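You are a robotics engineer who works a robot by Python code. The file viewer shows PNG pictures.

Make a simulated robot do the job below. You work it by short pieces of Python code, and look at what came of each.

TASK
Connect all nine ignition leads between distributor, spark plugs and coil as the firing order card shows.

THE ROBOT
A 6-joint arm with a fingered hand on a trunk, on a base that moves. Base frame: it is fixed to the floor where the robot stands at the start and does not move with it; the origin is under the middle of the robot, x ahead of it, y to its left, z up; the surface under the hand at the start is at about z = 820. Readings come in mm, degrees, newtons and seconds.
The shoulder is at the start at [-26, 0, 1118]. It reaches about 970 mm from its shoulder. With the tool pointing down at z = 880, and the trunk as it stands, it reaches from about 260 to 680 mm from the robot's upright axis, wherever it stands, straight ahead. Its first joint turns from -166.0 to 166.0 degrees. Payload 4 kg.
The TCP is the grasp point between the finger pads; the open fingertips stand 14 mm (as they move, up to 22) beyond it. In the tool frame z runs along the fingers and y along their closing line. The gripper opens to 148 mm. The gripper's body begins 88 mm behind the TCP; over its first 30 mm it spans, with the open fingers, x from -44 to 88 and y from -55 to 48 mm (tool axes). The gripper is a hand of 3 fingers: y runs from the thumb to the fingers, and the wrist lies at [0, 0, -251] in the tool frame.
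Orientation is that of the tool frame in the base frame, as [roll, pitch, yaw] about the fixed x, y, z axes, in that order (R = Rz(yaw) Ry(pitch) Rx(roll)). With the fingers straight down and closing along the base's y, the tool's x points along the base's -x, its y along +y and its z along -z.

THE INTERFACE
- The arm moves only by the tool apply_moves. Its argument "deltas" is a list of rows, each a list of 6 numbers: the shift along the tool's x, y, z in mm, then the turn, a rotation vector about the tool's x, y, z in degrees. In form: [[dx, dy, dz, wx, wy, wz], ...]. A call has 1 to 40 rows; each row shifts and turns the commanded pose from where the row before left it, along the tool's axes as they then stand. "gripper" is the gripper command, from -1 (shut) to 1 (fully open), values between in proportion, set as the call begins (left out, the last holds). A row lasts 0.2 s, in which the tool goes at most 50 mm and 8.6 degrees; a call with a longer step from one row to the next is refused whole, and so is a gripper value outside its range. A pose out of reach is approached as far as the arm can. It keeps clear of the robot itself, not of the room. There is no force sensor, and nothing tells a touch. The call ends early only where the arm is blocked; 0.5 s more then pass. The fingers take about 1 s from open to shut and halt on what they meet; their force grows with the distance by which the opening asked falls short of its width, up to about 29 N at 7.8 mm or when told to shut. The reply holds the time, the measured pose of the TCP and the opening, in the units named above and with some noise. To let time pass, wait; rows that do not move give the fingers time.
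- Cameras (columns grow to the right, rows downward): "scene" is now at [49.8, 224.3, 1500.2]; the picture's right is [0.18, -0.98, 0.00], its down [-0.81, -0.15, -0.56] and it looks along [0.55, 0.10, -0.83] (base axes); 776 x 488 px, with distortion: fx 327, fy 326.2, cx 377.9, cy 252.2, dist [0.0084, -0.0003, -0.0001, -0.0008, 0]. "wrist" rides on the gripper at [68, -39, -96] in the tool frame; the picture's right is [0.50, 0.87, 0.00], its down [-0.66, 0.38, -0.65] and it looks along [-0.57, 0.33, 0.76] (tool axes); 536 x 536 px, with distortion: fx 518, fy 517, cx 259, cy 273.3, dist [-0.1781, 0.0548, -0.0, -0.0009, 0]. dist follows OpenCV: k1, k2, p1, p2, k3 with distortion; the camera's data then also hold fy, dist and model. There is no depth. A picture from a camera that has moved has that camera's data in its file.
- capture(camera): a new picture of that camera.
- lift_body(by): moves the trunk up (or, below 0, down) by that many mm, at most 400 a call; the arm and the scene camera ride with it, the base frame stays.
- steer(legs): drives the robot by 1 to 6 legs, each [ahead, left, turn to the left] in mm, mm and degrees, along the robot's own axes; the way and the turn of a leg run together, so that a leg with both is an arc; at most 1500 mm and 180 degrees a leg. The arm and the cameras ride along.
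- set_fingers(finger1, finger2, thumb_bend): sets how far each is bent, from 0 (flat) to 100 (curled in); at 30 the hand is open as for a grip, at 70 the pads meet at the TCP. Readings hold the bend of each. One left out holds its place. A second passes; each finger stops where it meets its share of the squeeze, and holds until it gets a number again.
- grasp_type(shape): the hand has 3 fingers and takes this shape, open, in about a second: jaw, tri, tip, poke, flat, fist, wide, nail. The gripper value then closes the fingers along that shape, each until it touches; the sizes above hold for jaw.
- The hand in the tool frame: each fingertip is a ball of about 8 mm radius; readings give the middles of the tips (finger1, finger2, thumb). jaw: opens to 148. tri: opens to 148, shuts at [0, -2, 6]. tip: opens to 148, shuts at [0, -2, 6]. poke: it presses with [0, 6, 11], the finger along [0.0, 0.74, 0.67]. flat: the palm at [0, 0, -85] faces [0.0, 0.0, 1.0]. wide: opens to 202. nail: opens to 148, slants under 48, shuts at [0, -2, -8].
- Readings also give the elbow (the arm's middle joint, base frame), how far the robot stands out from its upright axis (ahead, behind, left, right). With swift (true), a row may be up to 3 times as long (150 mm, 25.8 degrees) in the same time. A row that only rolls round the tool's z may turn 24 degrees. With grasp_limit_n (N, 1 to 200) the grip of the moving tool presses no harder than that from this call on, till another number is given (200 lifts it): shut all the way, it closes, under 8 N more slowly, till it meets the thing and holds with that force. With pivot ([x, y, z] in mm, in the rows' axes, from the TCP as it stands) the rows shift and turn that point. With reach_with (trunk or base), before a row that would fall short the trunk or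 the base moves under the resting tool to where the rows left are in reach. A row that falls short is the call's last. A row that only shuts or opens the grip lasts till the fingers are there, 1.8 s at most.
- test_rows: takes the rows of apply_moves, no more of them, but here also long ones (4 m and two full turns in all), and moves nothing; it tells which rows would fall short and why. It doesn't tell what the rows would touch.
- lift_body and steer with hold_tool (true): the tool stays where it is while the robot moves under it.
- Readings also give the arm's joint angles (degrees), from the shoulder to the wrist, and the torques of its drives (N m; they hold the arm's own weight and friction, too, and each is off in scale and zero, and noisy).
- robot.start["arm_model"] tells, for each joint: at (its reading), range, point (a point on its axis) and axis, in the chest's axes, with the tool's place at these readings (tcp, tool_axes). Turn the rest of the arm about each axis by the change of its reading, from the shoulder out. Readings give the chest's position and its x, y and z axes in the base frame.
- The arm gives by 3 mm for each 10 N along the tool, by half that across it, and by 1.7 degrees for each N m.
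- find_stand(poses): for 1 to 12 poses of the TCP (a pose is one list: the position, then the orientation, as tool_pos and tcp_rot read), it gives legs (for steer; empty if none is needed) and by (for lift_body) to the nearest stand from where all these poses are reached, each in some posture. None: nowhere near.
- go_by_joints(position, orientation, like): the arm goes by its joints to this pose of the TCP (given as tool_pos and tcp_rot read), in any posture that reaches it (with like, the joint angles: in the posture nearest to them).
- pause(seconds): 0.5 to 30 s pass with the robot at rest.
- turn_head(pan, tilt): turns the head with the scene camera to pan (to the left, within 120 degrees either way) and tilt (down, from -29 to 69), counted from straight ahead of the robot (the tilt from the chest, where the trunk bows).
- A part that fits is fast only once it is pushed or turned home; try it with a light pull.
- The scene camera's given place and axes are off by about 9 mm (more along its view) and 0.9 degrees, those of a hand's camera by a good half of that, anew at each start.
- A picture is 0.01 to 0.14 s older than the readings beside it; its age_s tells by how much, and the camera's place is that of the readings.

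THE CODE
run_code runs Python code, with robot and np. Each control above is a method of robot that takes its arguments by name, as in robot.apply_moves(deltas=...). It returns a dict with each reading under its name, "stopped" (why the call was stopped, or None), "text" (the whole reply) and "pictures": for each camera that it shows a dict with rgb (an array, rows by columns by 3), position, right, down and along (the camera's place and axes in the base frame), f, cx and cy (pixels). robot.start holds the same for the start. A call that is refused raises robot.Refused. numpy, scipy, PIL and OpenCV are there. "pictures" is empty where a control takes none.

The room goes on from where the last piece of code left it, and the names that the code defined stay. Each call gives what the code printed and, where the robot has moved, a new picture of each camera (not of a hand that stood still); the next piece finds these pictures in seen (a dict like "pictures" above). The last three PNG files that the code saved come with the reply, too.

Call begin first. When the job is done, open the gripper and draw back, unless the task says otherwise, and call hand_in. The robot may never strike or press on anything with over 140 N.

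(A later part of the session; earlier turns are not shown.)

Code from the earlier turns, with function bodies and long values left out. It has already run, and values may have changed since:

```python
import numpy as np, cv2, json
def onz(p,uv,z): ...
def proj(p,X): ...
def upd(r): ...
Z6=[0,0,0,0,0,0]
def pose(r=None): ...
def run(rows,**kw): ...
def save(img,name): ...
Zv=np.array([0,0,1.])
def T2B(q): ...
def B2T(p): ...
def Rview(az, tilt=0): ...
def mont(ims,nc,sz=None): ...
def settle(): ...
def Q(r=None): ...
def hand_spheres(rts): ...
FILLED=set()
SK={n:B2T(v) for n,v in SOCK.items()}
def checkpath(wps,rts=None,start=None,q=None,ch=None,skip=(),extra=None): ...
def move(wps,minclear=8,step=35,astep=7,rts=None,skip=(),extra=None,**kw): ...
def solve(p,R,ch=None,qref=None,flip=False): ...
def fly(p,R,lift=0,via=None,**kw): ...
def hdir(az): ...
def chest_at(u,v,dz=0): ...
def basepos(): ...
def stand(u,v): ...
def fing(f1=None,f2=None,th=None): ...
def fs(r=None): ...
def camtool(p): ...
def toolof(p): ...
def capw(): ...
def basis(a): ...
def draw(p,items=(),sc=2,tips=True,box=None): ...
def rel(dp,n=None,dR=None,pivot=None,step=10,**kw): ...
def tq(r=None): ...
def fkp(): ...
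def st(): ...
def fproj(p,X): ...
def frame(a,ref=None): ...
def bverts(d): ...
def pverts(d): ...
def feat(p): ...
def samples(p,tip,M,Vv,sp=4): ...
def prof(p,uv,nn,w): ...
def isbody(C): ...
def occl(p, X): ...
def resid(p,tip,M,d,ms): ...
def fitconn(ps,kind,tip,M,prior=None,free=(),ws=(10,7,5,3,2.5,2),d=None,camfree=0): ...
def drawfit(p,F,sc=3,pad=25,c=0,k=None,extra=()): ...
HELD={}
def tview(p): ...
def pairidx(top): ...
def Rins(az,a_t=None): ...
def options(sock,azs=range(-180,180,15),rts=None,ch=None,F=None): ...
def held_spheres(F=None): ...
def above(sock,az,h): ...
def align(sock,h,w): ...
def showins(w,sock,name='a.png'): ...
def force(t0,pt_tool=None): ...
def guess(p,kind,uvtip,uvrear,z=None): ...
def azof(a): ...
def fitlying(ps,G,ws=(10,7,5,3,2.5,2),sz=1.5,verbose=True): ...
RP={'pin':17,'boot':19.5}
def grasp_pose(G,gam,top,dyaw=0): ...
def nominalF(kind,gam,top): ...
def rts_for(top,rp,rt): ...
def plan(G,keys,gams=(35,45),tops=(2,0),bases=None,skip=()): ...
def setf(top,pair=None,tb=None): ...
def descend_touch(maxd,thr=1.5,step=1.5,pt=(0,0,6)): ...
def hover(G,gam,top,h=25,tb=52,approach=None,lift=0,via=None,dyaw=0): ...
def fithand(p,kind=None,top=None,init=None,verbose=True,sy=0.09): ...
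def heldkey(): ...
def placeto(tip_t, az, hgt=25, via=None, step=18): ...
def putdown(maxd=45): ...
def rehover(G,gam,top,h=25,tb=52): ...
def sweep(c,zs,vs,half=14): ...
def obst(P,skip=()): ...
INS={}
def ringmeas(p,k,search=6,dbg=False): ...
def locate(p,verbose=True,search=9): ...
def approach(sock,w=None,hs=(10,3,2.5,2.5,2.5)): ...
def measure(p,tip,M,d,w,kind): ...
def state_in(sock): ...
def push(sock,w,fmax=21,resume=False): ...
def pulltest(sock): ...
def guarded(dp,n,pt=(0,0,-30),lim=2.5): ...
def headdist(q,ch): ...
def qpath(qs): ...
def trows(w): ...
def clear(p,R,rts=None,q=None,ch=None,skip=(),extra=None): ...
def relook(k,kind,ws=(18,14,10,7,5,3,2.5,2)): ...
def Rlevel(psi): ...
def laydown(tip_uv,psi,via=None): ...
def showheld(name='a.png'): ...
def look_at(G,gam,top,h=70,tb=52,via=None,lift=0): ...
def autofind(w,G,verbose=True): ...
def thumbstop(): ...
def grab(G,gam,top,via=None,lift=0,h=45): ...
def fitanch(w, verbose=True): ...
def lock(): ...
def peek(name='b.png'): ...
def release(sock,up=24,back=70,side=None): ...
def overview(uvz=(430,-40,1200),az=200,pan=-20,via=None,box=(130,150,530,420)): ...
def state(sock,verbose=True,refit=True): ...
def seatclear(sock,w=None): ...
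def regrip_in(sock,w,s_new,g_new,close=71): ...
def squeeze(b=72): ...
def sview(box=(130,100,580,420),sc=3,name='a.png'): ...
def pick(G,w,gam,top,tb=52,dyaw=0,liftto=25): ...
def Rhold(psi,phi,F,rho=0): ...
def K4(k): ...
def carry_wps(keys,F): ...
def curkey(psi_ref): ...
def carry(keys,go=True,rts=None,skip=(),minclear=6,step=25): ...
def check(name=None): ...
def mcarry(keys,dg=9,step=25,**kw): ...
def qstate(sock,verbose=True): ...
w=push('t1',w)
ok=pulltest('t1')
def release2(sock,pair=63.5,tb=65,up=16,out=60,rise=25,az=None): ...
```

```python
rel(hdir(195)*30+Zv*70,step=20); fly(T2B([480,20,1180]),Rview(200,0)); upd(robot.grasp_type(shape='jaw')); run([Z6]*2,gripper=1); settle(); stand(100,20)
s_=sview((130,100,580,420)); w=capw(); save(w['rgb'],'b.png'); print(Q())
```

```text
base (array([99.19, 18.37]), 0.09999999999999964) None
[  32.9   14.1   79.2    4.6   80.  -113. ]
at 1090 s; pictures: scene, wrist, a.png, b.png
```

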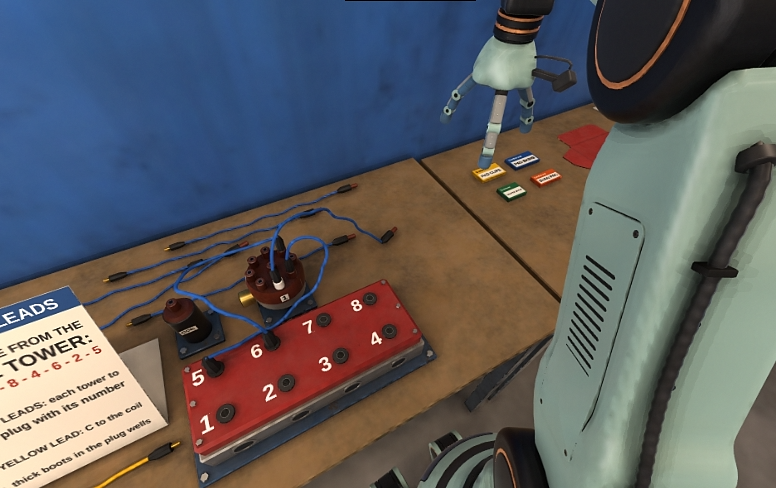

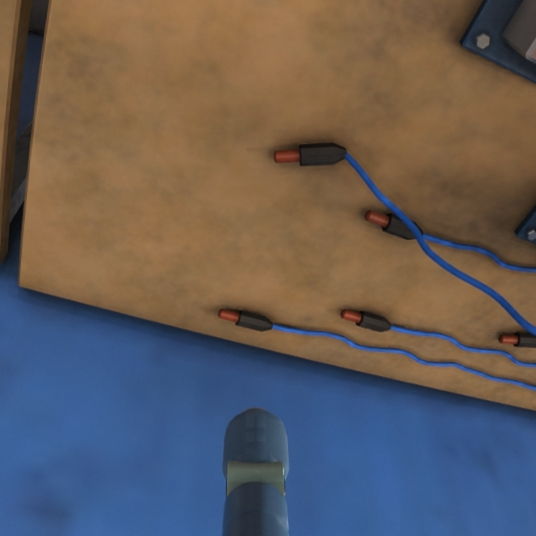

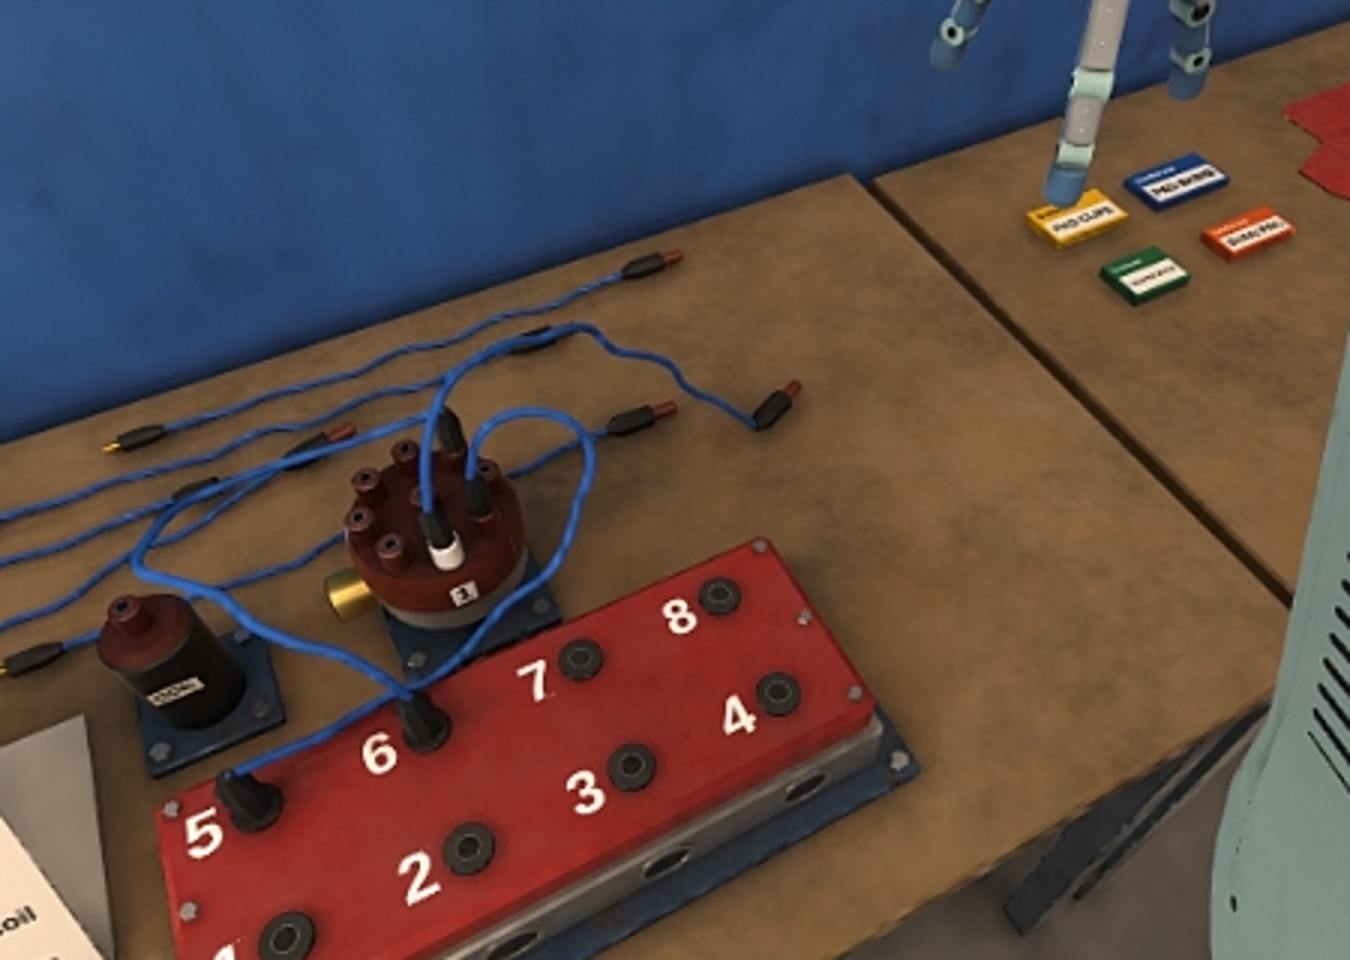

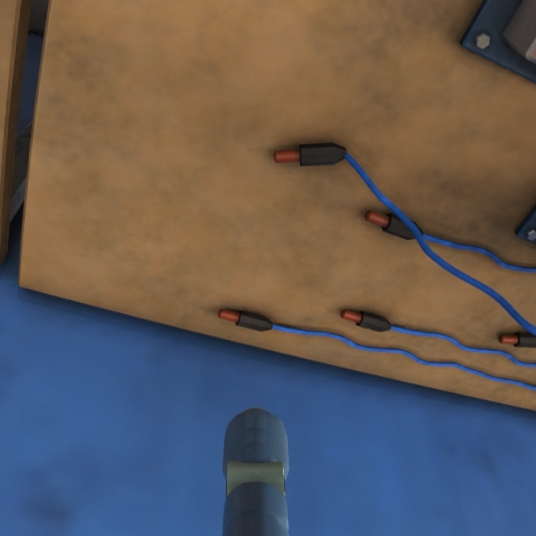

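```python
G=guess(w,'boot',(275,157),(346,153)); G=fitlying([w],G,ws=(5,3,2,2)); save(drawfit(w,G,k=0),'a.png')
def trace(pa,uvs,pb,poly,zr=(820,1150)):
    # for image points uvs in picture pa, find the depth at which they fall on the polyline poly in picture pb
    poly=np.array(poly,float); pl_=np.vstack([np.linspace(a,b,30) for a,b in zip(poly[:-1],poly[1:])]); out=[]
    for uv in uvs:
        best=None
        for z in np.arange(zr[0],zr[1],2.):
            X=onz(pa,uv,z); d=np.linalg.norm(pl_-np.ravel(proj(pb,X)),axis=1).min()
            if best is None or d<best[0]: best=(d,X)
        out.append(best[1]); print(uv,B2T(best[1]).round(0),'%.1f'%best[0])
    return out
S3=lambda L,box=(130,100),sc=3:[(box[0]+x/sc,box[1]+y/sc) for x,y in L]
_=trace(w,[(360,172),(385,202),(420,238),(460,275),(500,298),(530,330)],s_,S3([(757,427),(690,390),(660,358),(610,348),(585,327),(540,333),(480,347),(445,385),(428,450),(428,510)]),zr=(820,1130))
```

```text
boot tip [ 672.13 -165.38  827.94] az -66.0 pitch 0.5 roll -9 n 44 41 rms 0.46
(360, 172) [650. -88. 846.] 0.3
(385, 202) [657. -63. 872.] 0.1
(420, 238) [658. -38. 914.] 0.3
(460, 275) [656. -11. 954.] 0.1
(500, 298) [753. 165. 824.] 0.1
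(530, 330) [721. 143. 912.] 0.4
at 1090 s; pictures: a.png
```

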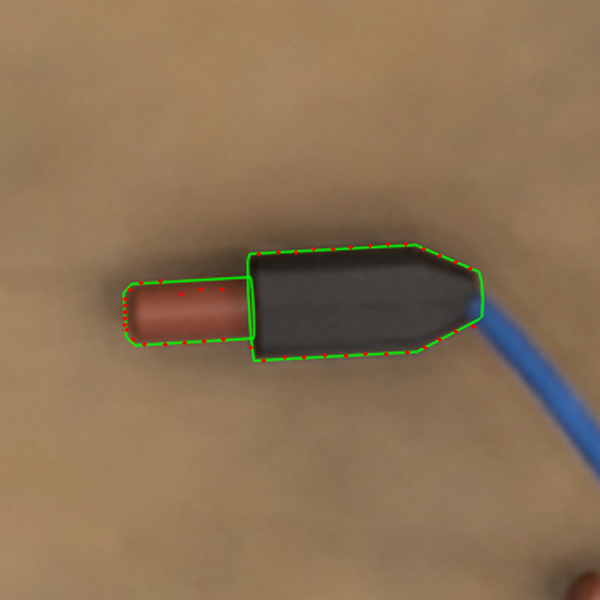

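```python
cab=np.array([T2B(x) for x in [(644,-102,830),(650,-88,846),(657,-63,872),(658,-38,914),(656,-11,954),(650,10,1000),(635,50,1050)]]); cab=np.vstack([np.linspace(a,b,8) for a,b in zip(cab[:-1],cab[1:])])
def cabclear(p,R,rts,cab):
    S=hand_spheres(rts); S=np.vstack([S,[0,0,-106,25]]); P=S[:,:3]@R.T+p; d=np.linalg.norm(P[:,None]-cab[None],axis=2)-S[:,3:4]-3.4; i=np.unravel_index(d.argmin(),d.shape); return round(float(d.min()),1),int(i[0]),int(i[1])
for gam in (30,36,42,48,55,62,70,80):
    p,R=grasp_pose(G,gam,2); print(gam,[cabclear(p+Zv*h,R,rts_for(2,27,41),cab) for h in (0,25,45)])
```

```text
30 [(-4.7, 31, 23), (-6.6, 31, 27), (-9.2, 30, 28)]
36 [(-10.2, 31, 23), (-11.2, 30, 26), (-10.0, 14, 23)]
42 [(-12.7, 30, 23), (-10.5, 14, 21), (-5.4, 14, 23)]
48 [(-11.0, 30, 23), (-7.9, 40, 47), (-3.9, 40, 47)]
55 [(-10.4, 29, 23), (0.2, 40, 47), (9.1, 40, 47)]
62 [(-0.4, 29, 23), (10.1, 13, 20), (16.9, 12, 20)]
70 [(9.6, 13, 17), (16.1, 12, 18), (23.6, 12, 21)]
80 [(15.6, 10, 7), (18.7, 8, 6), (27.0, 8, 10)]
at 1090 s; pictures: none, as the robot has not moved
```

```python
for lean in (-170,-205):
    kb=[([640,-140,900],-70,25),([560,-110,960],-90,70),([450,-20,1000],-120,88),([375,120,1020],-150,90),([360,250,1010],lean,90),([377,331,975],lean,90),(SK['w1']+[0,0,20],lean,90)]
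    print(lean); plan(G,kb,gams=(40,),tops=(2,0),bases=[(100,20),(30,0),(0,100),(-40,60)])
```

```text
-170
(100, 20) 40 2 pick [ -3.  47. 101. -89.  46. -32.] (29.4, 'in_t5', 40) | carry False -12.0 (-18.2, 'head', -1) 53.4 [-66.   8. 140. -89.  39. 134.]
(100, 20) 40 0 pick [  -3.   47.  101.  -89.   46. -152.] (29.4, 'in_t5', 40) | carry False -77.4 (-18.2, 'head', -1) 53.4 [-66.   8. 140. -89.  39.  14.]
(30, 0) 40 2 pick [ -5.  53.  84. -78.  48. -46.] (29.4, 'in_t5', 40) | carry False -2.3 (-12.8, 'head', -1) 65.4 [-57.  13. 131. -90.  34. 126.]
(30, 0) 40 0 pick [  -5.   53.   84.  -78.   48. -166.] (29.4, 'in_t5', 40) | carry False -69.6 (-12.8, 'head', -1) 65.2 [-57.  13. 131. -90.  34.   6.]
(0, 100) 40 2 pick [  5.  57.  76. -79.  43. -55.] (29.4, 'in_t5', 40) | carry False -1.4 (20.0, 'head', -1) 84.9 [ -42.    6.  141. -110.   26.  133.]
(0, 100) 40 0 no pick ik
(-40, 60) 40 2 pick [  1.  62.  64. -70.  47. -63.] (29.4, 'in_t5', 40) | carry True 5.8 (14.3, 'head', -1) 75.2 [-42.  12. 131.  79. -25. -55.]
(-40, 60) 40 0 no pick ik
-205
(100, 20) 40 2 pick [ -3.  47. 101. -89.  46. -32.] (29.4, 'in_t5', 40) | carry False -12.2 (-39.0, 'head', -1) 57.7 [-70.  20. 122. -59.  59. 139.]
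(100, 20) 40 0 pick [  -3.   47.  101.  -89.   46. -152.] (29.4, 'in_t5', 40) | carry False -77.4 (-39.0, 'head', -1) 57.6 [-70.  20. 122. -59.  59.  19.]
(30, 0) 40 2 pick [ -5.  53.  84. -78.  48. -46.] (29.4, 'in_t5', 40) | carry False -2.6 (-24.9, 'head', -1) 95.0 [-63.  24. 113. -61.  57. 131.]
(30, 0) 40 0 pick [  -5.   53.   84.  -78.   48. -166.] (29.4, 'in_t5', 40) | carry False -69.6 (-24.8, 'head', -1) 94.9 [-63.  24. 113. -61.  57.  11.]
(0, 100) 40 2 pick [  5.  57.  76. -79.  43. -55.] (29.4, 'in_t5', 40) | carry False -1.7 (-4.3, 'head', -1) 114.6 [-52.  15. 126. -70.  49. 132.]
(0, 100) 40 0 no pick ik
(-40, 60) 40 2 pick [  1.  62.  64. -70.  47. -63.] (29.4, 'in_t5', 40) | carry True 5.3 (-0.9, 'head', -1) 101.7 [-51.  21. 115. -66.  50. 126.]
(-40, 60) 40 0 no pick ik
at 1090 s; pictures: none, as the robot has not moved
```

```python
print(robot.start['arm_model'] if 0 else [ (j.get('range')) for j in robot.start['arm_model']['joints']] if 'joints' in robot.start['arm_model'] else robot.start['arm_model'].keys())
def plan2(G,gam,top,stages,skip=(),q0=None):
    # stages: [(base(u,v,dz), keys), ...]; between the stages the tool rides along with the base
    b0=stages[0][0]; ch=chest_at(*b0); p,R=grasp_pose(G,gam,top); so=solve(p,R,ch)
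    if not so: print('no pick ik'); return
    q=so[0]; F=nominalF(G['kind'],gam,top); psi=azof(G['a']); psi+=360*round((stages[0][1][0][1]-psi)/360); t0=B2T(p+R@F['tip'])
    print('gam',gam,'top',top,'pick',q.round(0),clear(p,R,rts_for(top,27,41),q,ch,skip=('table',)))
    last=(t0,psi,0); pre=[(t0+[0,0,40],psi,0)]
    for b,keys in stages:
        d=np.r_[np.array(b,float),0][:3]-np.r_[np.array(b0,float),0][:3]; b0=b; ch=chest_at(*b); p=p+T2B(d); last=(np.array(last[0],float)+d,)+tuple(last[1:])
        w=carry_wps([last]+pre+keys,F); pre=[]
        c=checkpath(w,rts=rts_for(top,RP[G['kind']],20),start=(p,R),q=q,ch=ch,skip=('table',)+tuple(skip)); print('   ',b,'from',np.round(last[0]),c['ok'],c['qm'],c['clear'],'dq',c['dq'],c['q'].round(0))
        q=c['q']; p,R=w[-1]; last=keys[-1]
for top in (2,0):
  for b2 in [(0,180),(-20,250)]:
    plan2(G,40,top,[((60,0),[([640,-140,900],-70,20),([560,-110,960],-90,50),([450,-30,1000],-130,50)]),(b2,[([365,240,1010],-190,50),([372,320,1000],-210,70),([377,331,975],-210,90),(SK['w1']+[0,0,20],-210,90)])])
```

```text
dict_keys(['at', 'range', 'point', 'axis', 'slides', 'tcp', 'tool_axes'])
gam 40 top 2 pick [ -5.  50.  92. -82.  48. -40.] (29.4, 'in_t5', 40)
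    (60, 0) from [ 674. -169.  828.] True 35.3 (31.2, 'in_t5', 40) dq 7.2 [  2.   6. 112.   0.  54. -52.]
    (0, 180) from [ 390.  150. 1000.] True 13.1 (11.8, 'head', -1) dq 11.7 [-44.  10. 134. -74.  46. 135.]
gam 40 top 2 pick [ -5.  50.  92. -82.  48. -40.] (29.4, 'in_t5', 40)
    (60, 0) from [ 674. -169.  828.] True 35.3 (31.2, 'in_t5', 40) dq 7.2 [  2.   6. 112.   0.  54. -52.]
    (-20, 250) from [ 370.  220. 1000.] True 8.5 (31.5, 'head', -1) dq 14.9 [-32.   6. 139. -83.  39. 134.]
gam 40 top 0 pick [  -5.   50.   92.  -82.   48. -160.] (29.4, 'in_t5', 40)
    (60, 0) from [ 674. -169.  828.] False -49.0 (31.2, 'in_t5', 40) dq 7.2 [   2.    6.  112.    0.   54. -172.]
    (0, 180) from [ 390.  150. 1000.] True 3.2 (11.8, 'head', -1) dq 11.7 [-44.  10. 134. -74.  46.  15.]
gam 40 top 0 pick [  -5.   50.   92.  -82.   48. -160.] (29.4, 'in_t5', 40)
    (60, 0) from [ 674. -169.  828.] False -49.0 (31.2, 'in_t5', 40) dq 7.2 [   2.    6.  112.    0.   54. -172.]
    (-20, 250) from [ 370.  220. 1000.] True 2.7 (31.5, 'head', -1) dq 13.8 [-32.   6. 138. -83.  39.  14.]
at 1090 s; pictures: none, as the robot has not moved
```

```python
stand(60,0); w=look_at(G,40,2,h=95); G=autofind(w,G); i1=drawfit(w,G,k=0)
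p,R=grasp_pose(G,40,2); move([(p+Zv*50,R)],step=12,minclear=2); settle(); w=capw(); G=autofind(w,G); i2=drawfit(w,G,k=0)
G,w=rehover(G,40,2); save(mont([i1,i2,drawfit(w,G,k=0)],3),'a.png')
```

```text
base (array([60.01, -0.01]), 0.09999999999999964) None
boot tip [ 674.43 -163.39  826.52] az -65.4 pitch -1.0 roll 6 n 79 77 rms 0.23
boot tip [ 675.02 -165.21  828.03] az -65.6 pitch -0.3 roll 0 n 125 122 rms 0.21
boot tip [ 674.98 -165.11  827.94] az -65.7 pitch -0.1 roll -0 n 108 104 rms 0.32
at 1101 s; pictures: scene, wrist, a.png
```

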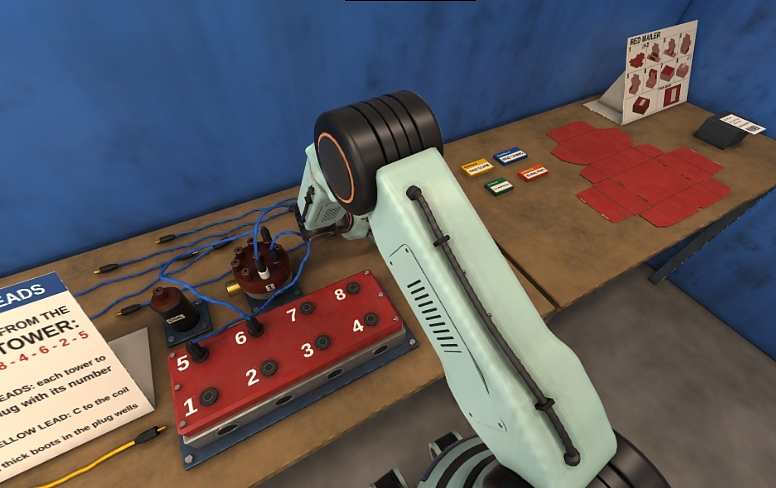

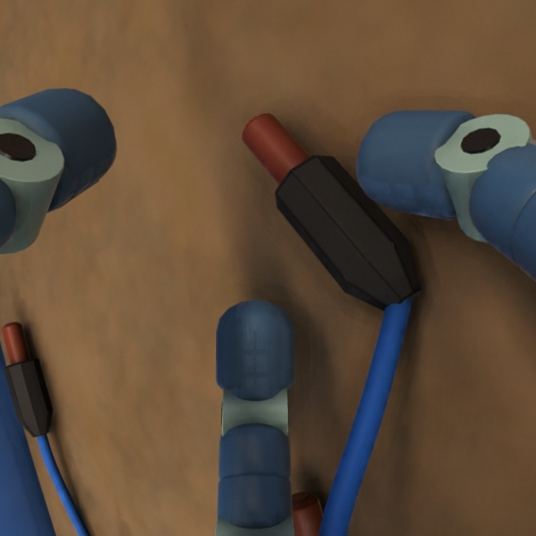

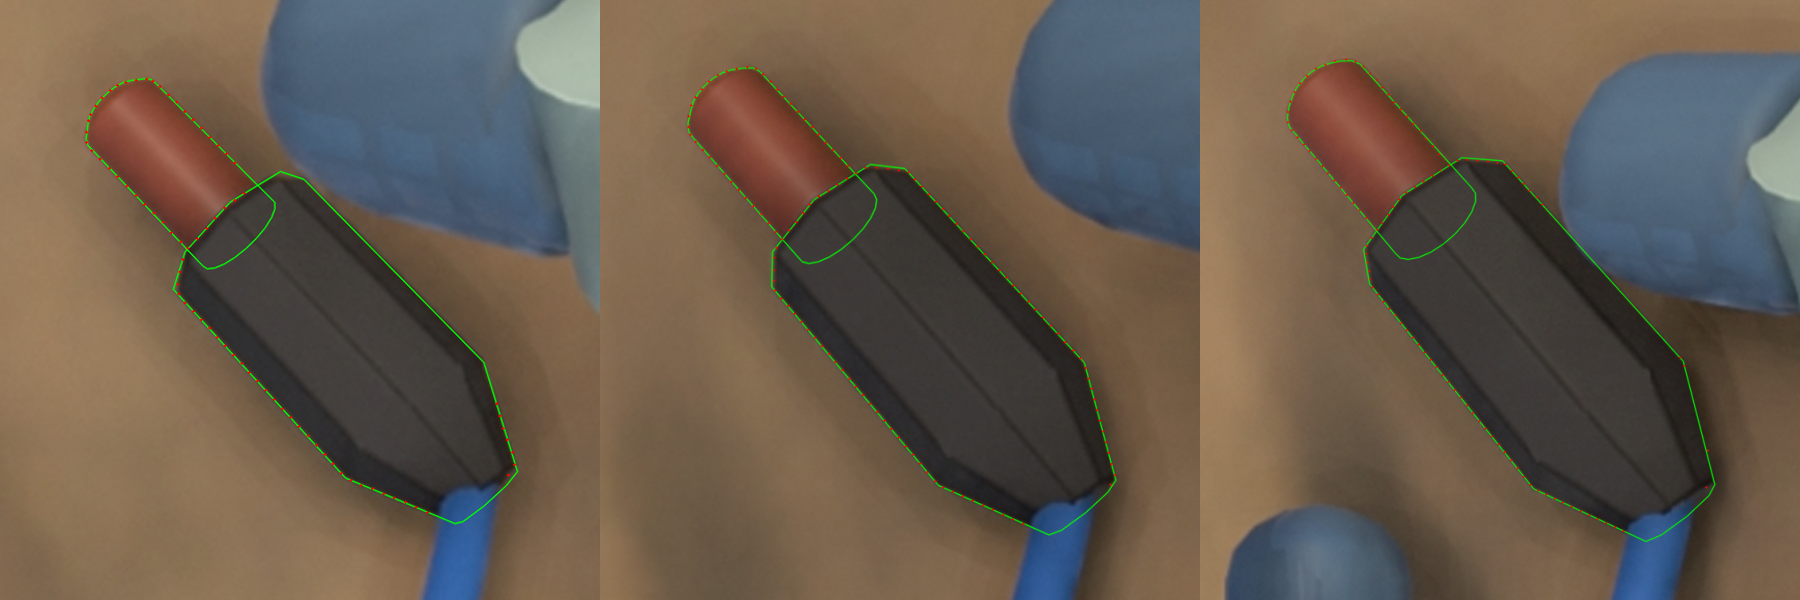

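```python
w=pick(G,w,40,2); showheld('a.png'); print(heldkey())
```

```text
(27.7, 'in_t5', 40)
pre [23.51 22.49] touch after 6.0 [ 0.65 -1.62  3.47] [21.92 22.96]
in hand: tip [ -0.4  -25.8   49.99] gam 39.9 yaw -0.3 s 51.5 off [-0.51  2.23] n 118 114 rms 0.27
bend [64.0, 65.0, 52.0] r [16.57 15.91 42.1 ] z [8.7 9.4 5.4] side [-3.1   2.84  0.3 ] gap 35.5
(array([ 678.13, -168.99,  852.92]), -65.39919511330264, -0.023747860592640717)
at 1117 s; pictures: scene, wrist, a.png
```

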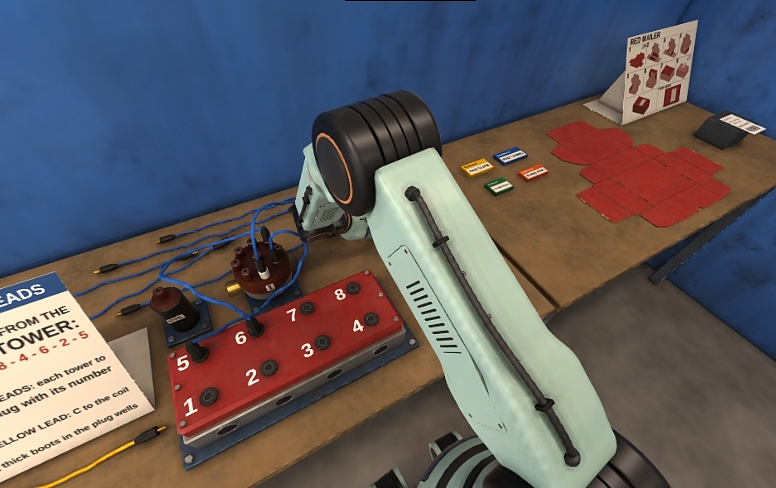

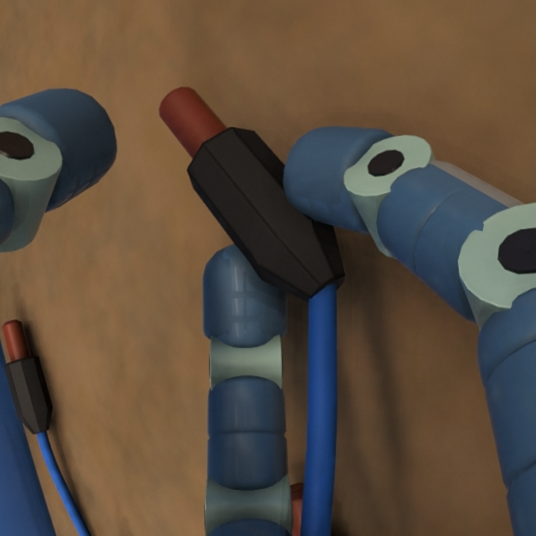

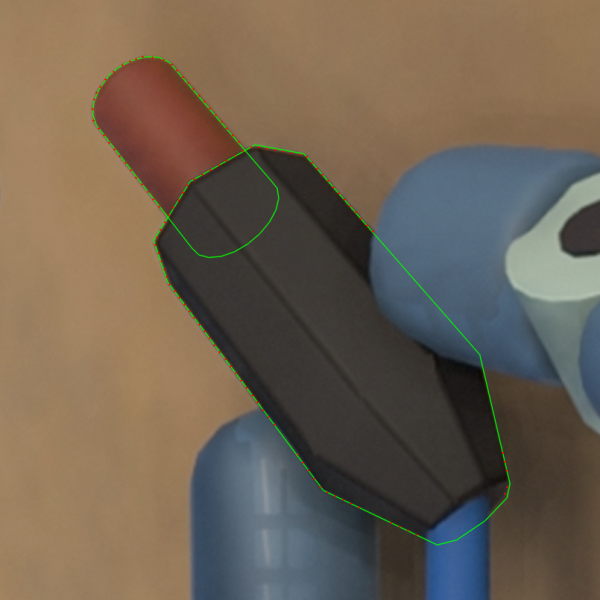

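```python
ok=mcarry([([640,-140,900],-70,20),([560,-110,960],-90,50),([450,-30,1000],-130,50)]); print(ok,Q()); sview()
```

```text
gam 39.8 yaw -0.2 s 51.6 off 2.2 120 123 side [-3.1  2.8  0.3] r [16.6 15.9 42.1]
  gam 39.4 yaw -0.1 s 51.7 off 2.2 120 121 side [-3.1  2.8  0.3] r [16.6 15.9 42.1]
  gam 39.3 yaw 0.0 s 51.8 off 2.2 116 118 side [-3.1  2.8  0.3] r [16.6 15.9 42.1]
True [  1.5   6.6 110.6  -0.8  55.  -51.2]
at 1124 s; pictures: scene, wrist, b.png, a.png
```

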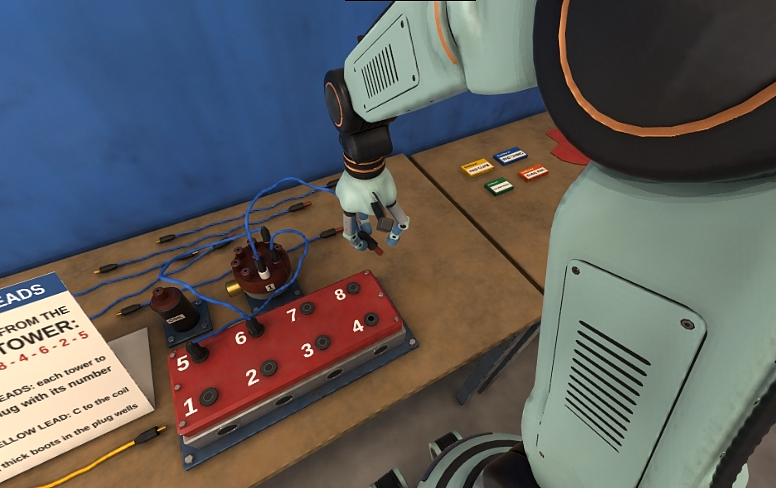

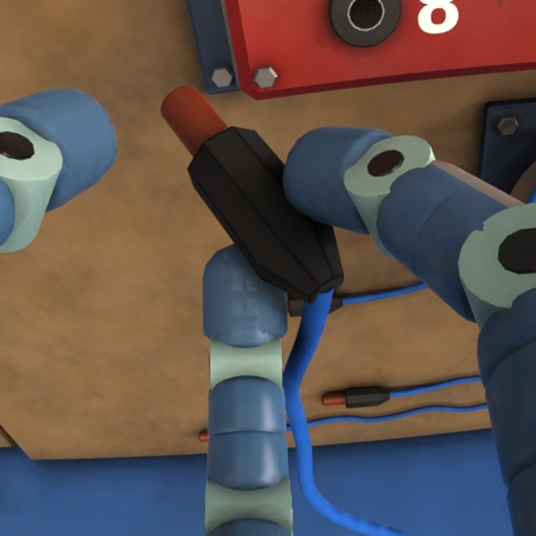

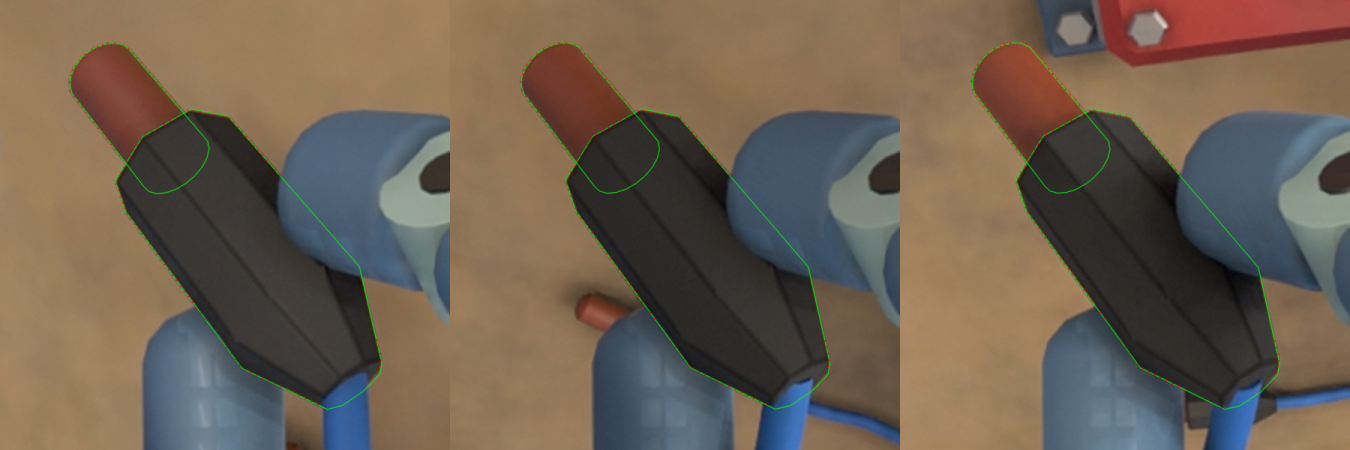

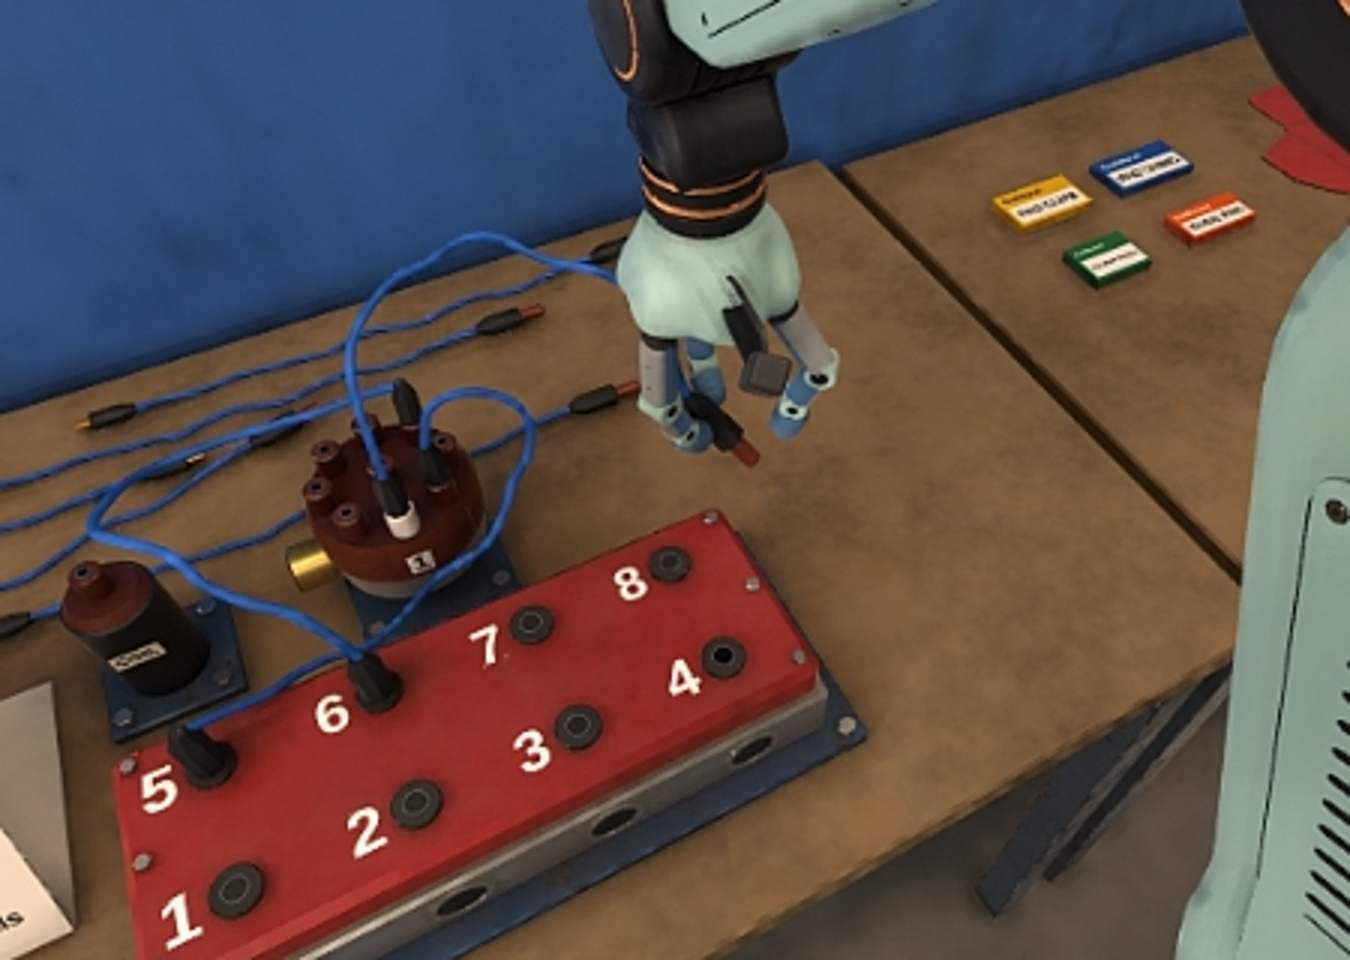

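```python
mcarry([([430,-20,1000],-150,50)]); stand(-20,185); F,im=check(); HELD['F']=F; print(curkey(-150))
ok=mcarry([([362,250,1010],-195,50),([372,320,1000],-208,68),([377,331,975],-208,90)]); print(ok,Q()); sview((200,100,650,420))
```

```text
gam 39.2 yaw 0.0 s 51.8 off 2.2 114 121 side [-3.1  2.8  0.3] r [16.6 15.9 42.1]
base (array([-20.99, 184.17]), 0.1999999999999993) None
  gam 40.2 yaw -0.1 s 51.7 off 2.2 111 122 side [-3.1  2.8  0.3] r [16.6 15.9 42.1]
(array([ 349.37,  161.66, 1001.49]), -150.36135360316254, 49.195385822648944, 0.4620995763236806)
  gam 39.7 yaw 0.0 s 51.7 off 2.2 118 121 side [-3.1  2.8  0.3] r [16.6 15.9 42.1]
  gam 39.8 yaw -0.1 s 51.7 off 2.2 110 115 side [-3.1  2.8  0.3] r [16.6 15.9 42.1]
  gam 39.8 yaw -0.1 s 51.8 off 2.1 109 114 side [-3.1  2.8  0.3] r [16.6 15.9 42.1]
True [-42.    5.8 131.1 -69.1  45.8 123.6]
at 1132 s; pictures: scene, wrist, b.png, a.png
```

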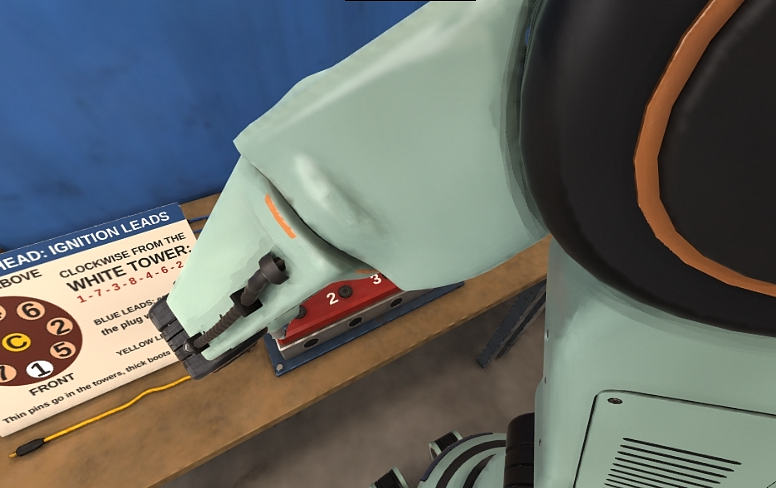

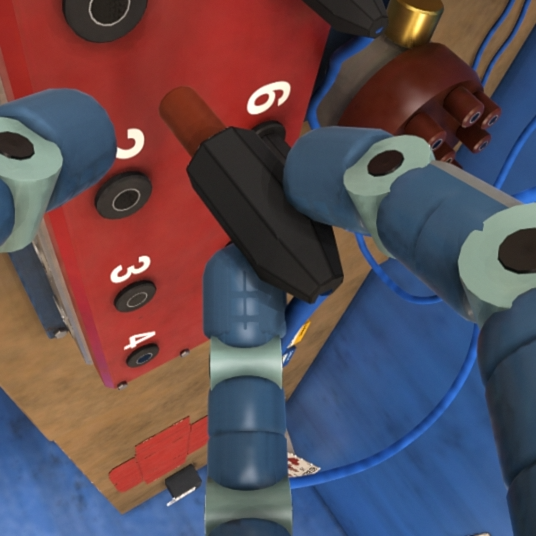

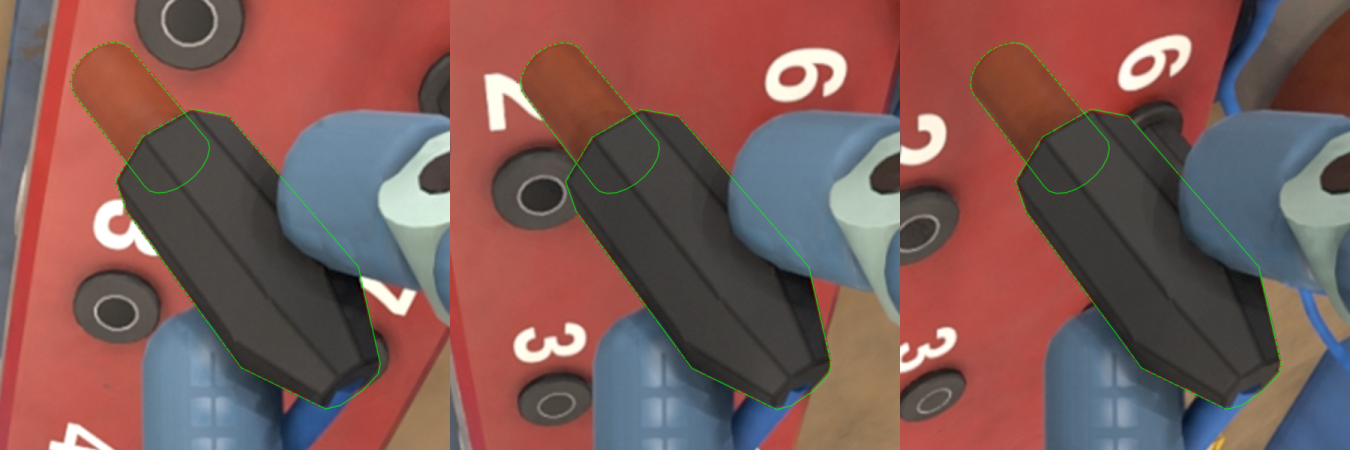

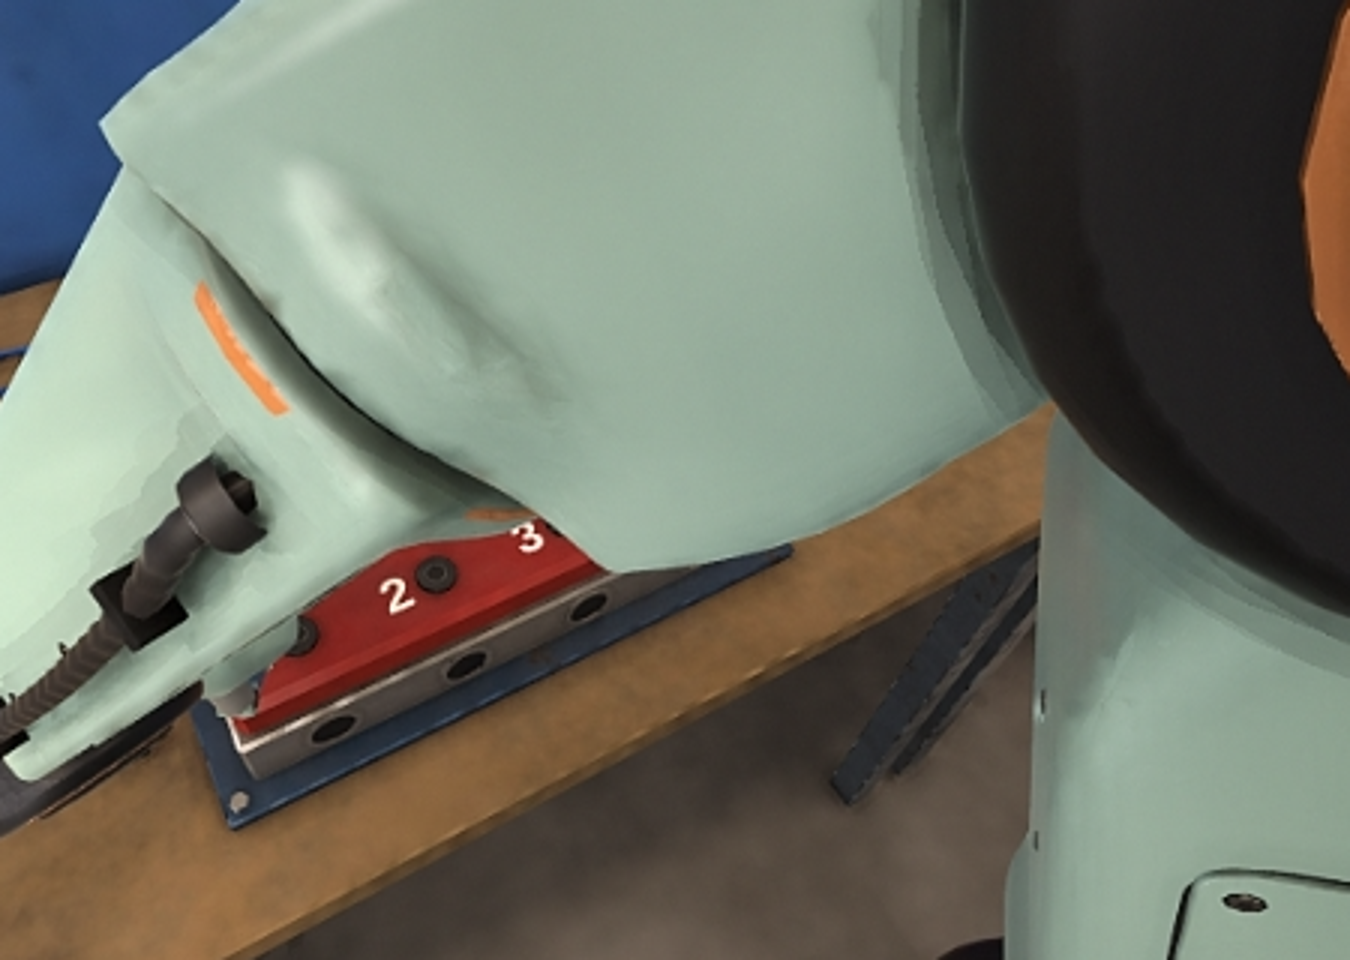

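```python
setf(2,None,62); settle(); w=state('w1'); print(seatclear('w1',w)); w=approach('w1',w,hs=(14,3,2.5,2.5)); showins(w,'w1'); print(seatclear('w1',w)); fs()
```

```text
locate ['w1', 'w3'] shift [0.18 1.22 0.23] res 0.19
in hand: tip [ -0.33 -25.96  50.22] gam 39.8 yaw -0.1 s 51.8 off [-0.63  2.11] n 94 88 rms 0.38
tip-sock (u,v,z) [-2.25 -2.25 49.42] tilt [-0.39 -0.39]
(7.7, 'w1', 16)
h 14 e [ 0.67  0.2  14.96] tilt [ 0.19 -0.18] 100 104 rings 3
h 3 e [ 0.25 -0.82  2.39] tilt [ 0.15 -0.2 ] 93 101 rings 3
h 2.5 e [ 0.16 -0.78  2.42] tilt [ 0.15 -0.18] 93 102 rings 3
(7.8, 'w1', 16)
bend [64.0, 65.0, 62.0] r [16.57 15.91 21.7 ] z [8.7 9.4 5.8] side [-3.1   2.84 -0.3 ] gap 17.9
at 1137 s; pictures: scene, wrist, a.png
```

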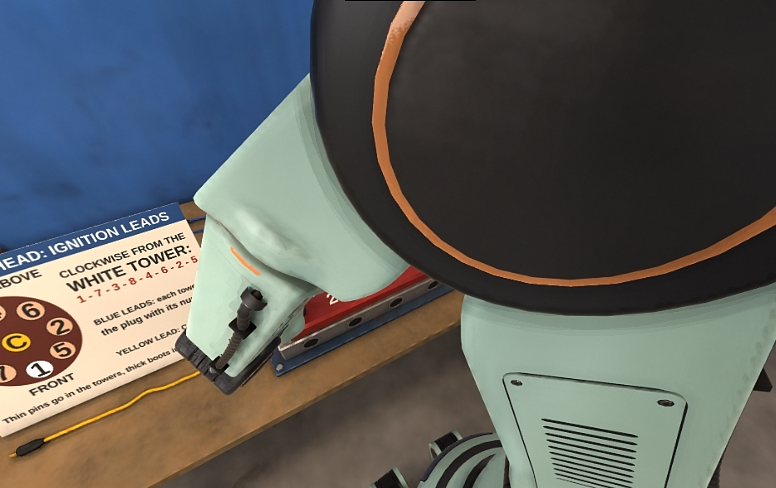

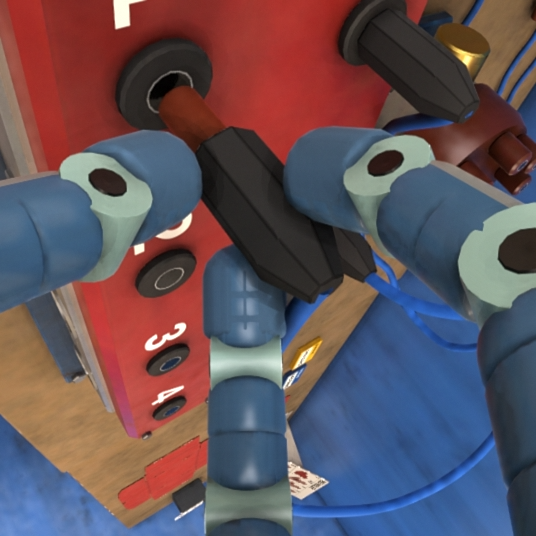

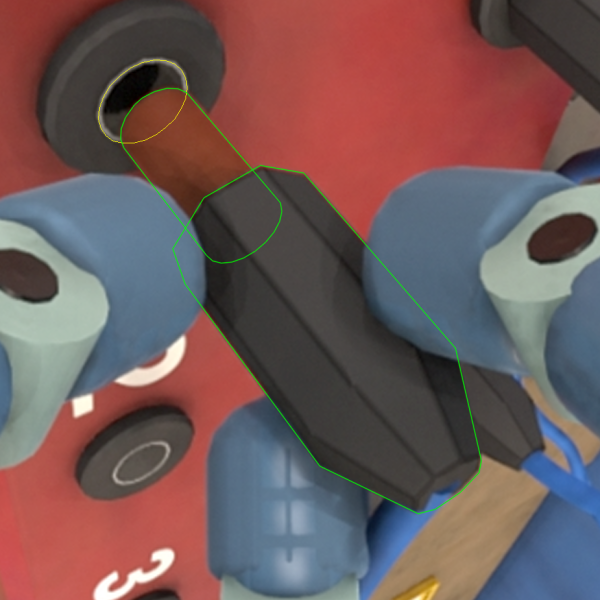

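```python
p,R=pose(); c=checkpath([(p-Zv*32,R)],skip=('w1','engine')); print(c)
assert c['clear'][0]>3
w=push('w1',w)
if INS['home']: ok=pulltest('w1')
```

```text
{'ok': True, 'qm': 12.9, 'clear': (17.2, 'head', -1), 'q': array([-40.85,  17.  , 134.11, -85.24,  41.84, 144.26]), 'dq': np.float64(2.8)}
HOME
-0.5:-0.3N(0.2) 0.9:0.1N(0.0) 3.3:-0.2N(0.2) 6.9:-0.4N(0.6) 8.7:1.6N(0.7) 10.4:3.7N(0.4) 13.5:3.8N(0.5) 15.3:3.1N(0.8) 16.3:6.0N(0.9) 17.2:8.2N(0.8) 17.9:10.0N(0.7) 18.1:10.8N(0.9) 21.5:8.8N(0.5) 23.4:8.1N(0.9) 24.3:8.4N(1.0) 25.0:10.1N(0.9) 25.0:12.9N(0.6)
F [ 0.37  0.53 12.92] e [ -0.4   -0.43 -24.96] g 40.3 s 48.9 46 48 rings 1
bend [63.0, 64.0, 62.0] r [18.17 17.29 21.7 ] z [8.3 8.8 5.8] side [ 1.87  0.05 -0.3 ] gap 21.2
pull 25.1:7.0N 25.2:1.7N 25.1:-1.9N 25.0:-4.5N holds | now 24.8:4.4N
at 1161 s; pictures: scene, wrist, b.png
```

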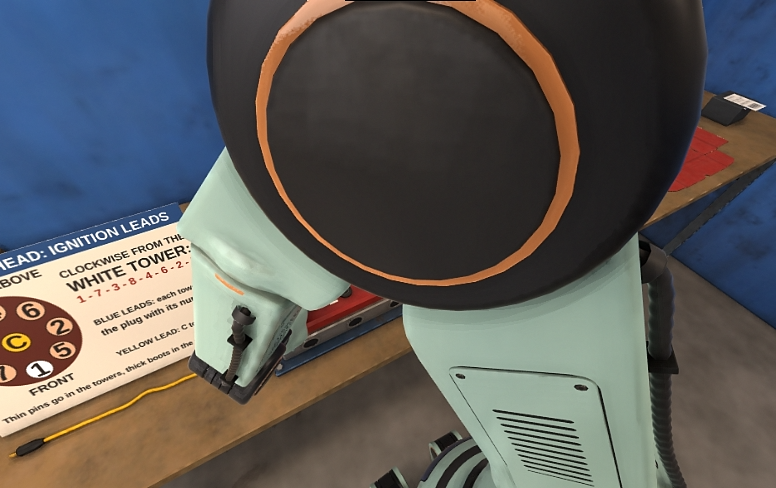

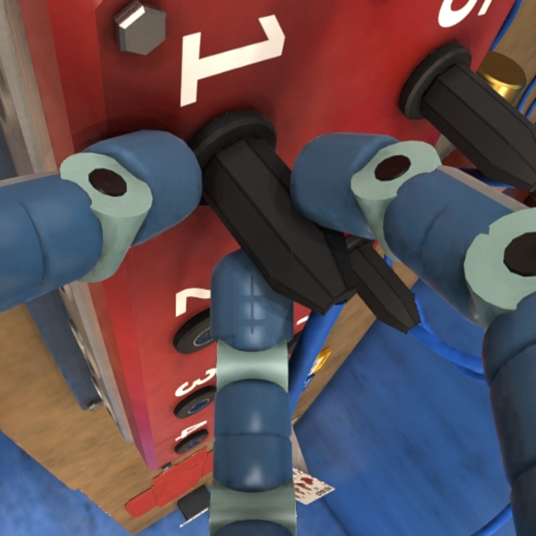

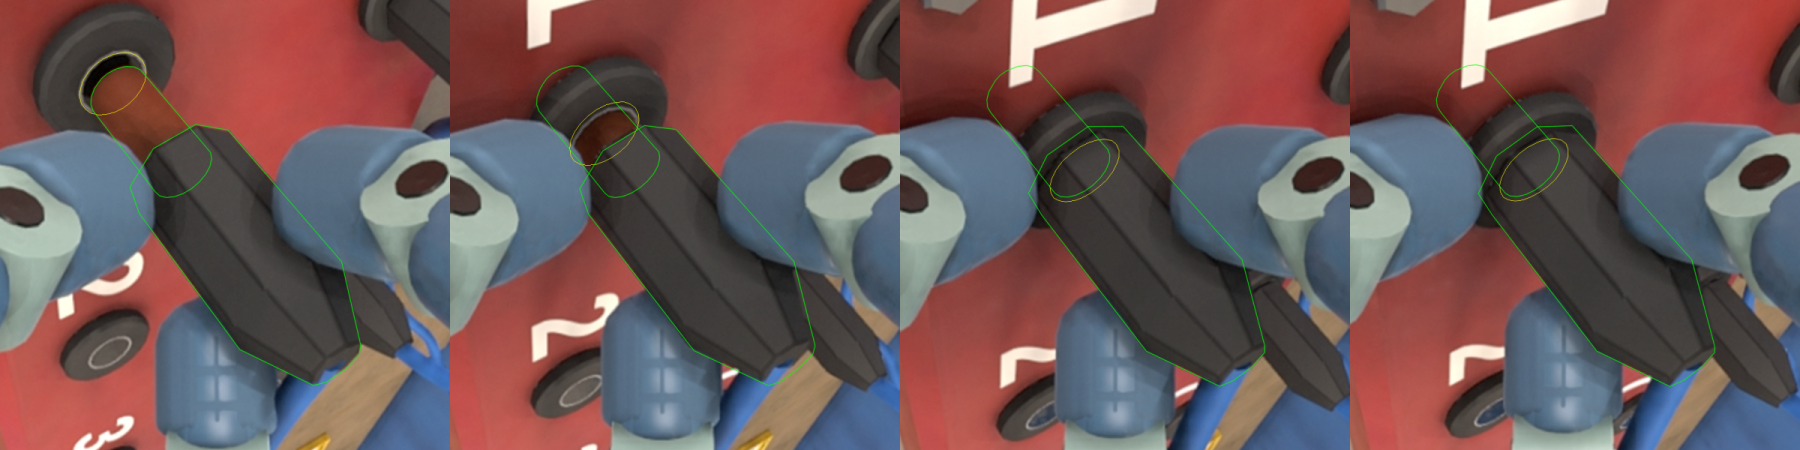

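```python
print(release('w1',back=50)); rel(Zv*40,step=15); w=capw(); save(w['rgb'],'b.png'); print(B2T(pose()[0]),Q())
```

```text
True
[ 339.24  354.88 1052.4 ] [-47.7   2.3 131.7 -64.8  50.4 123. ]
at 1175 s; pictures: scene, wrist, b.png
```

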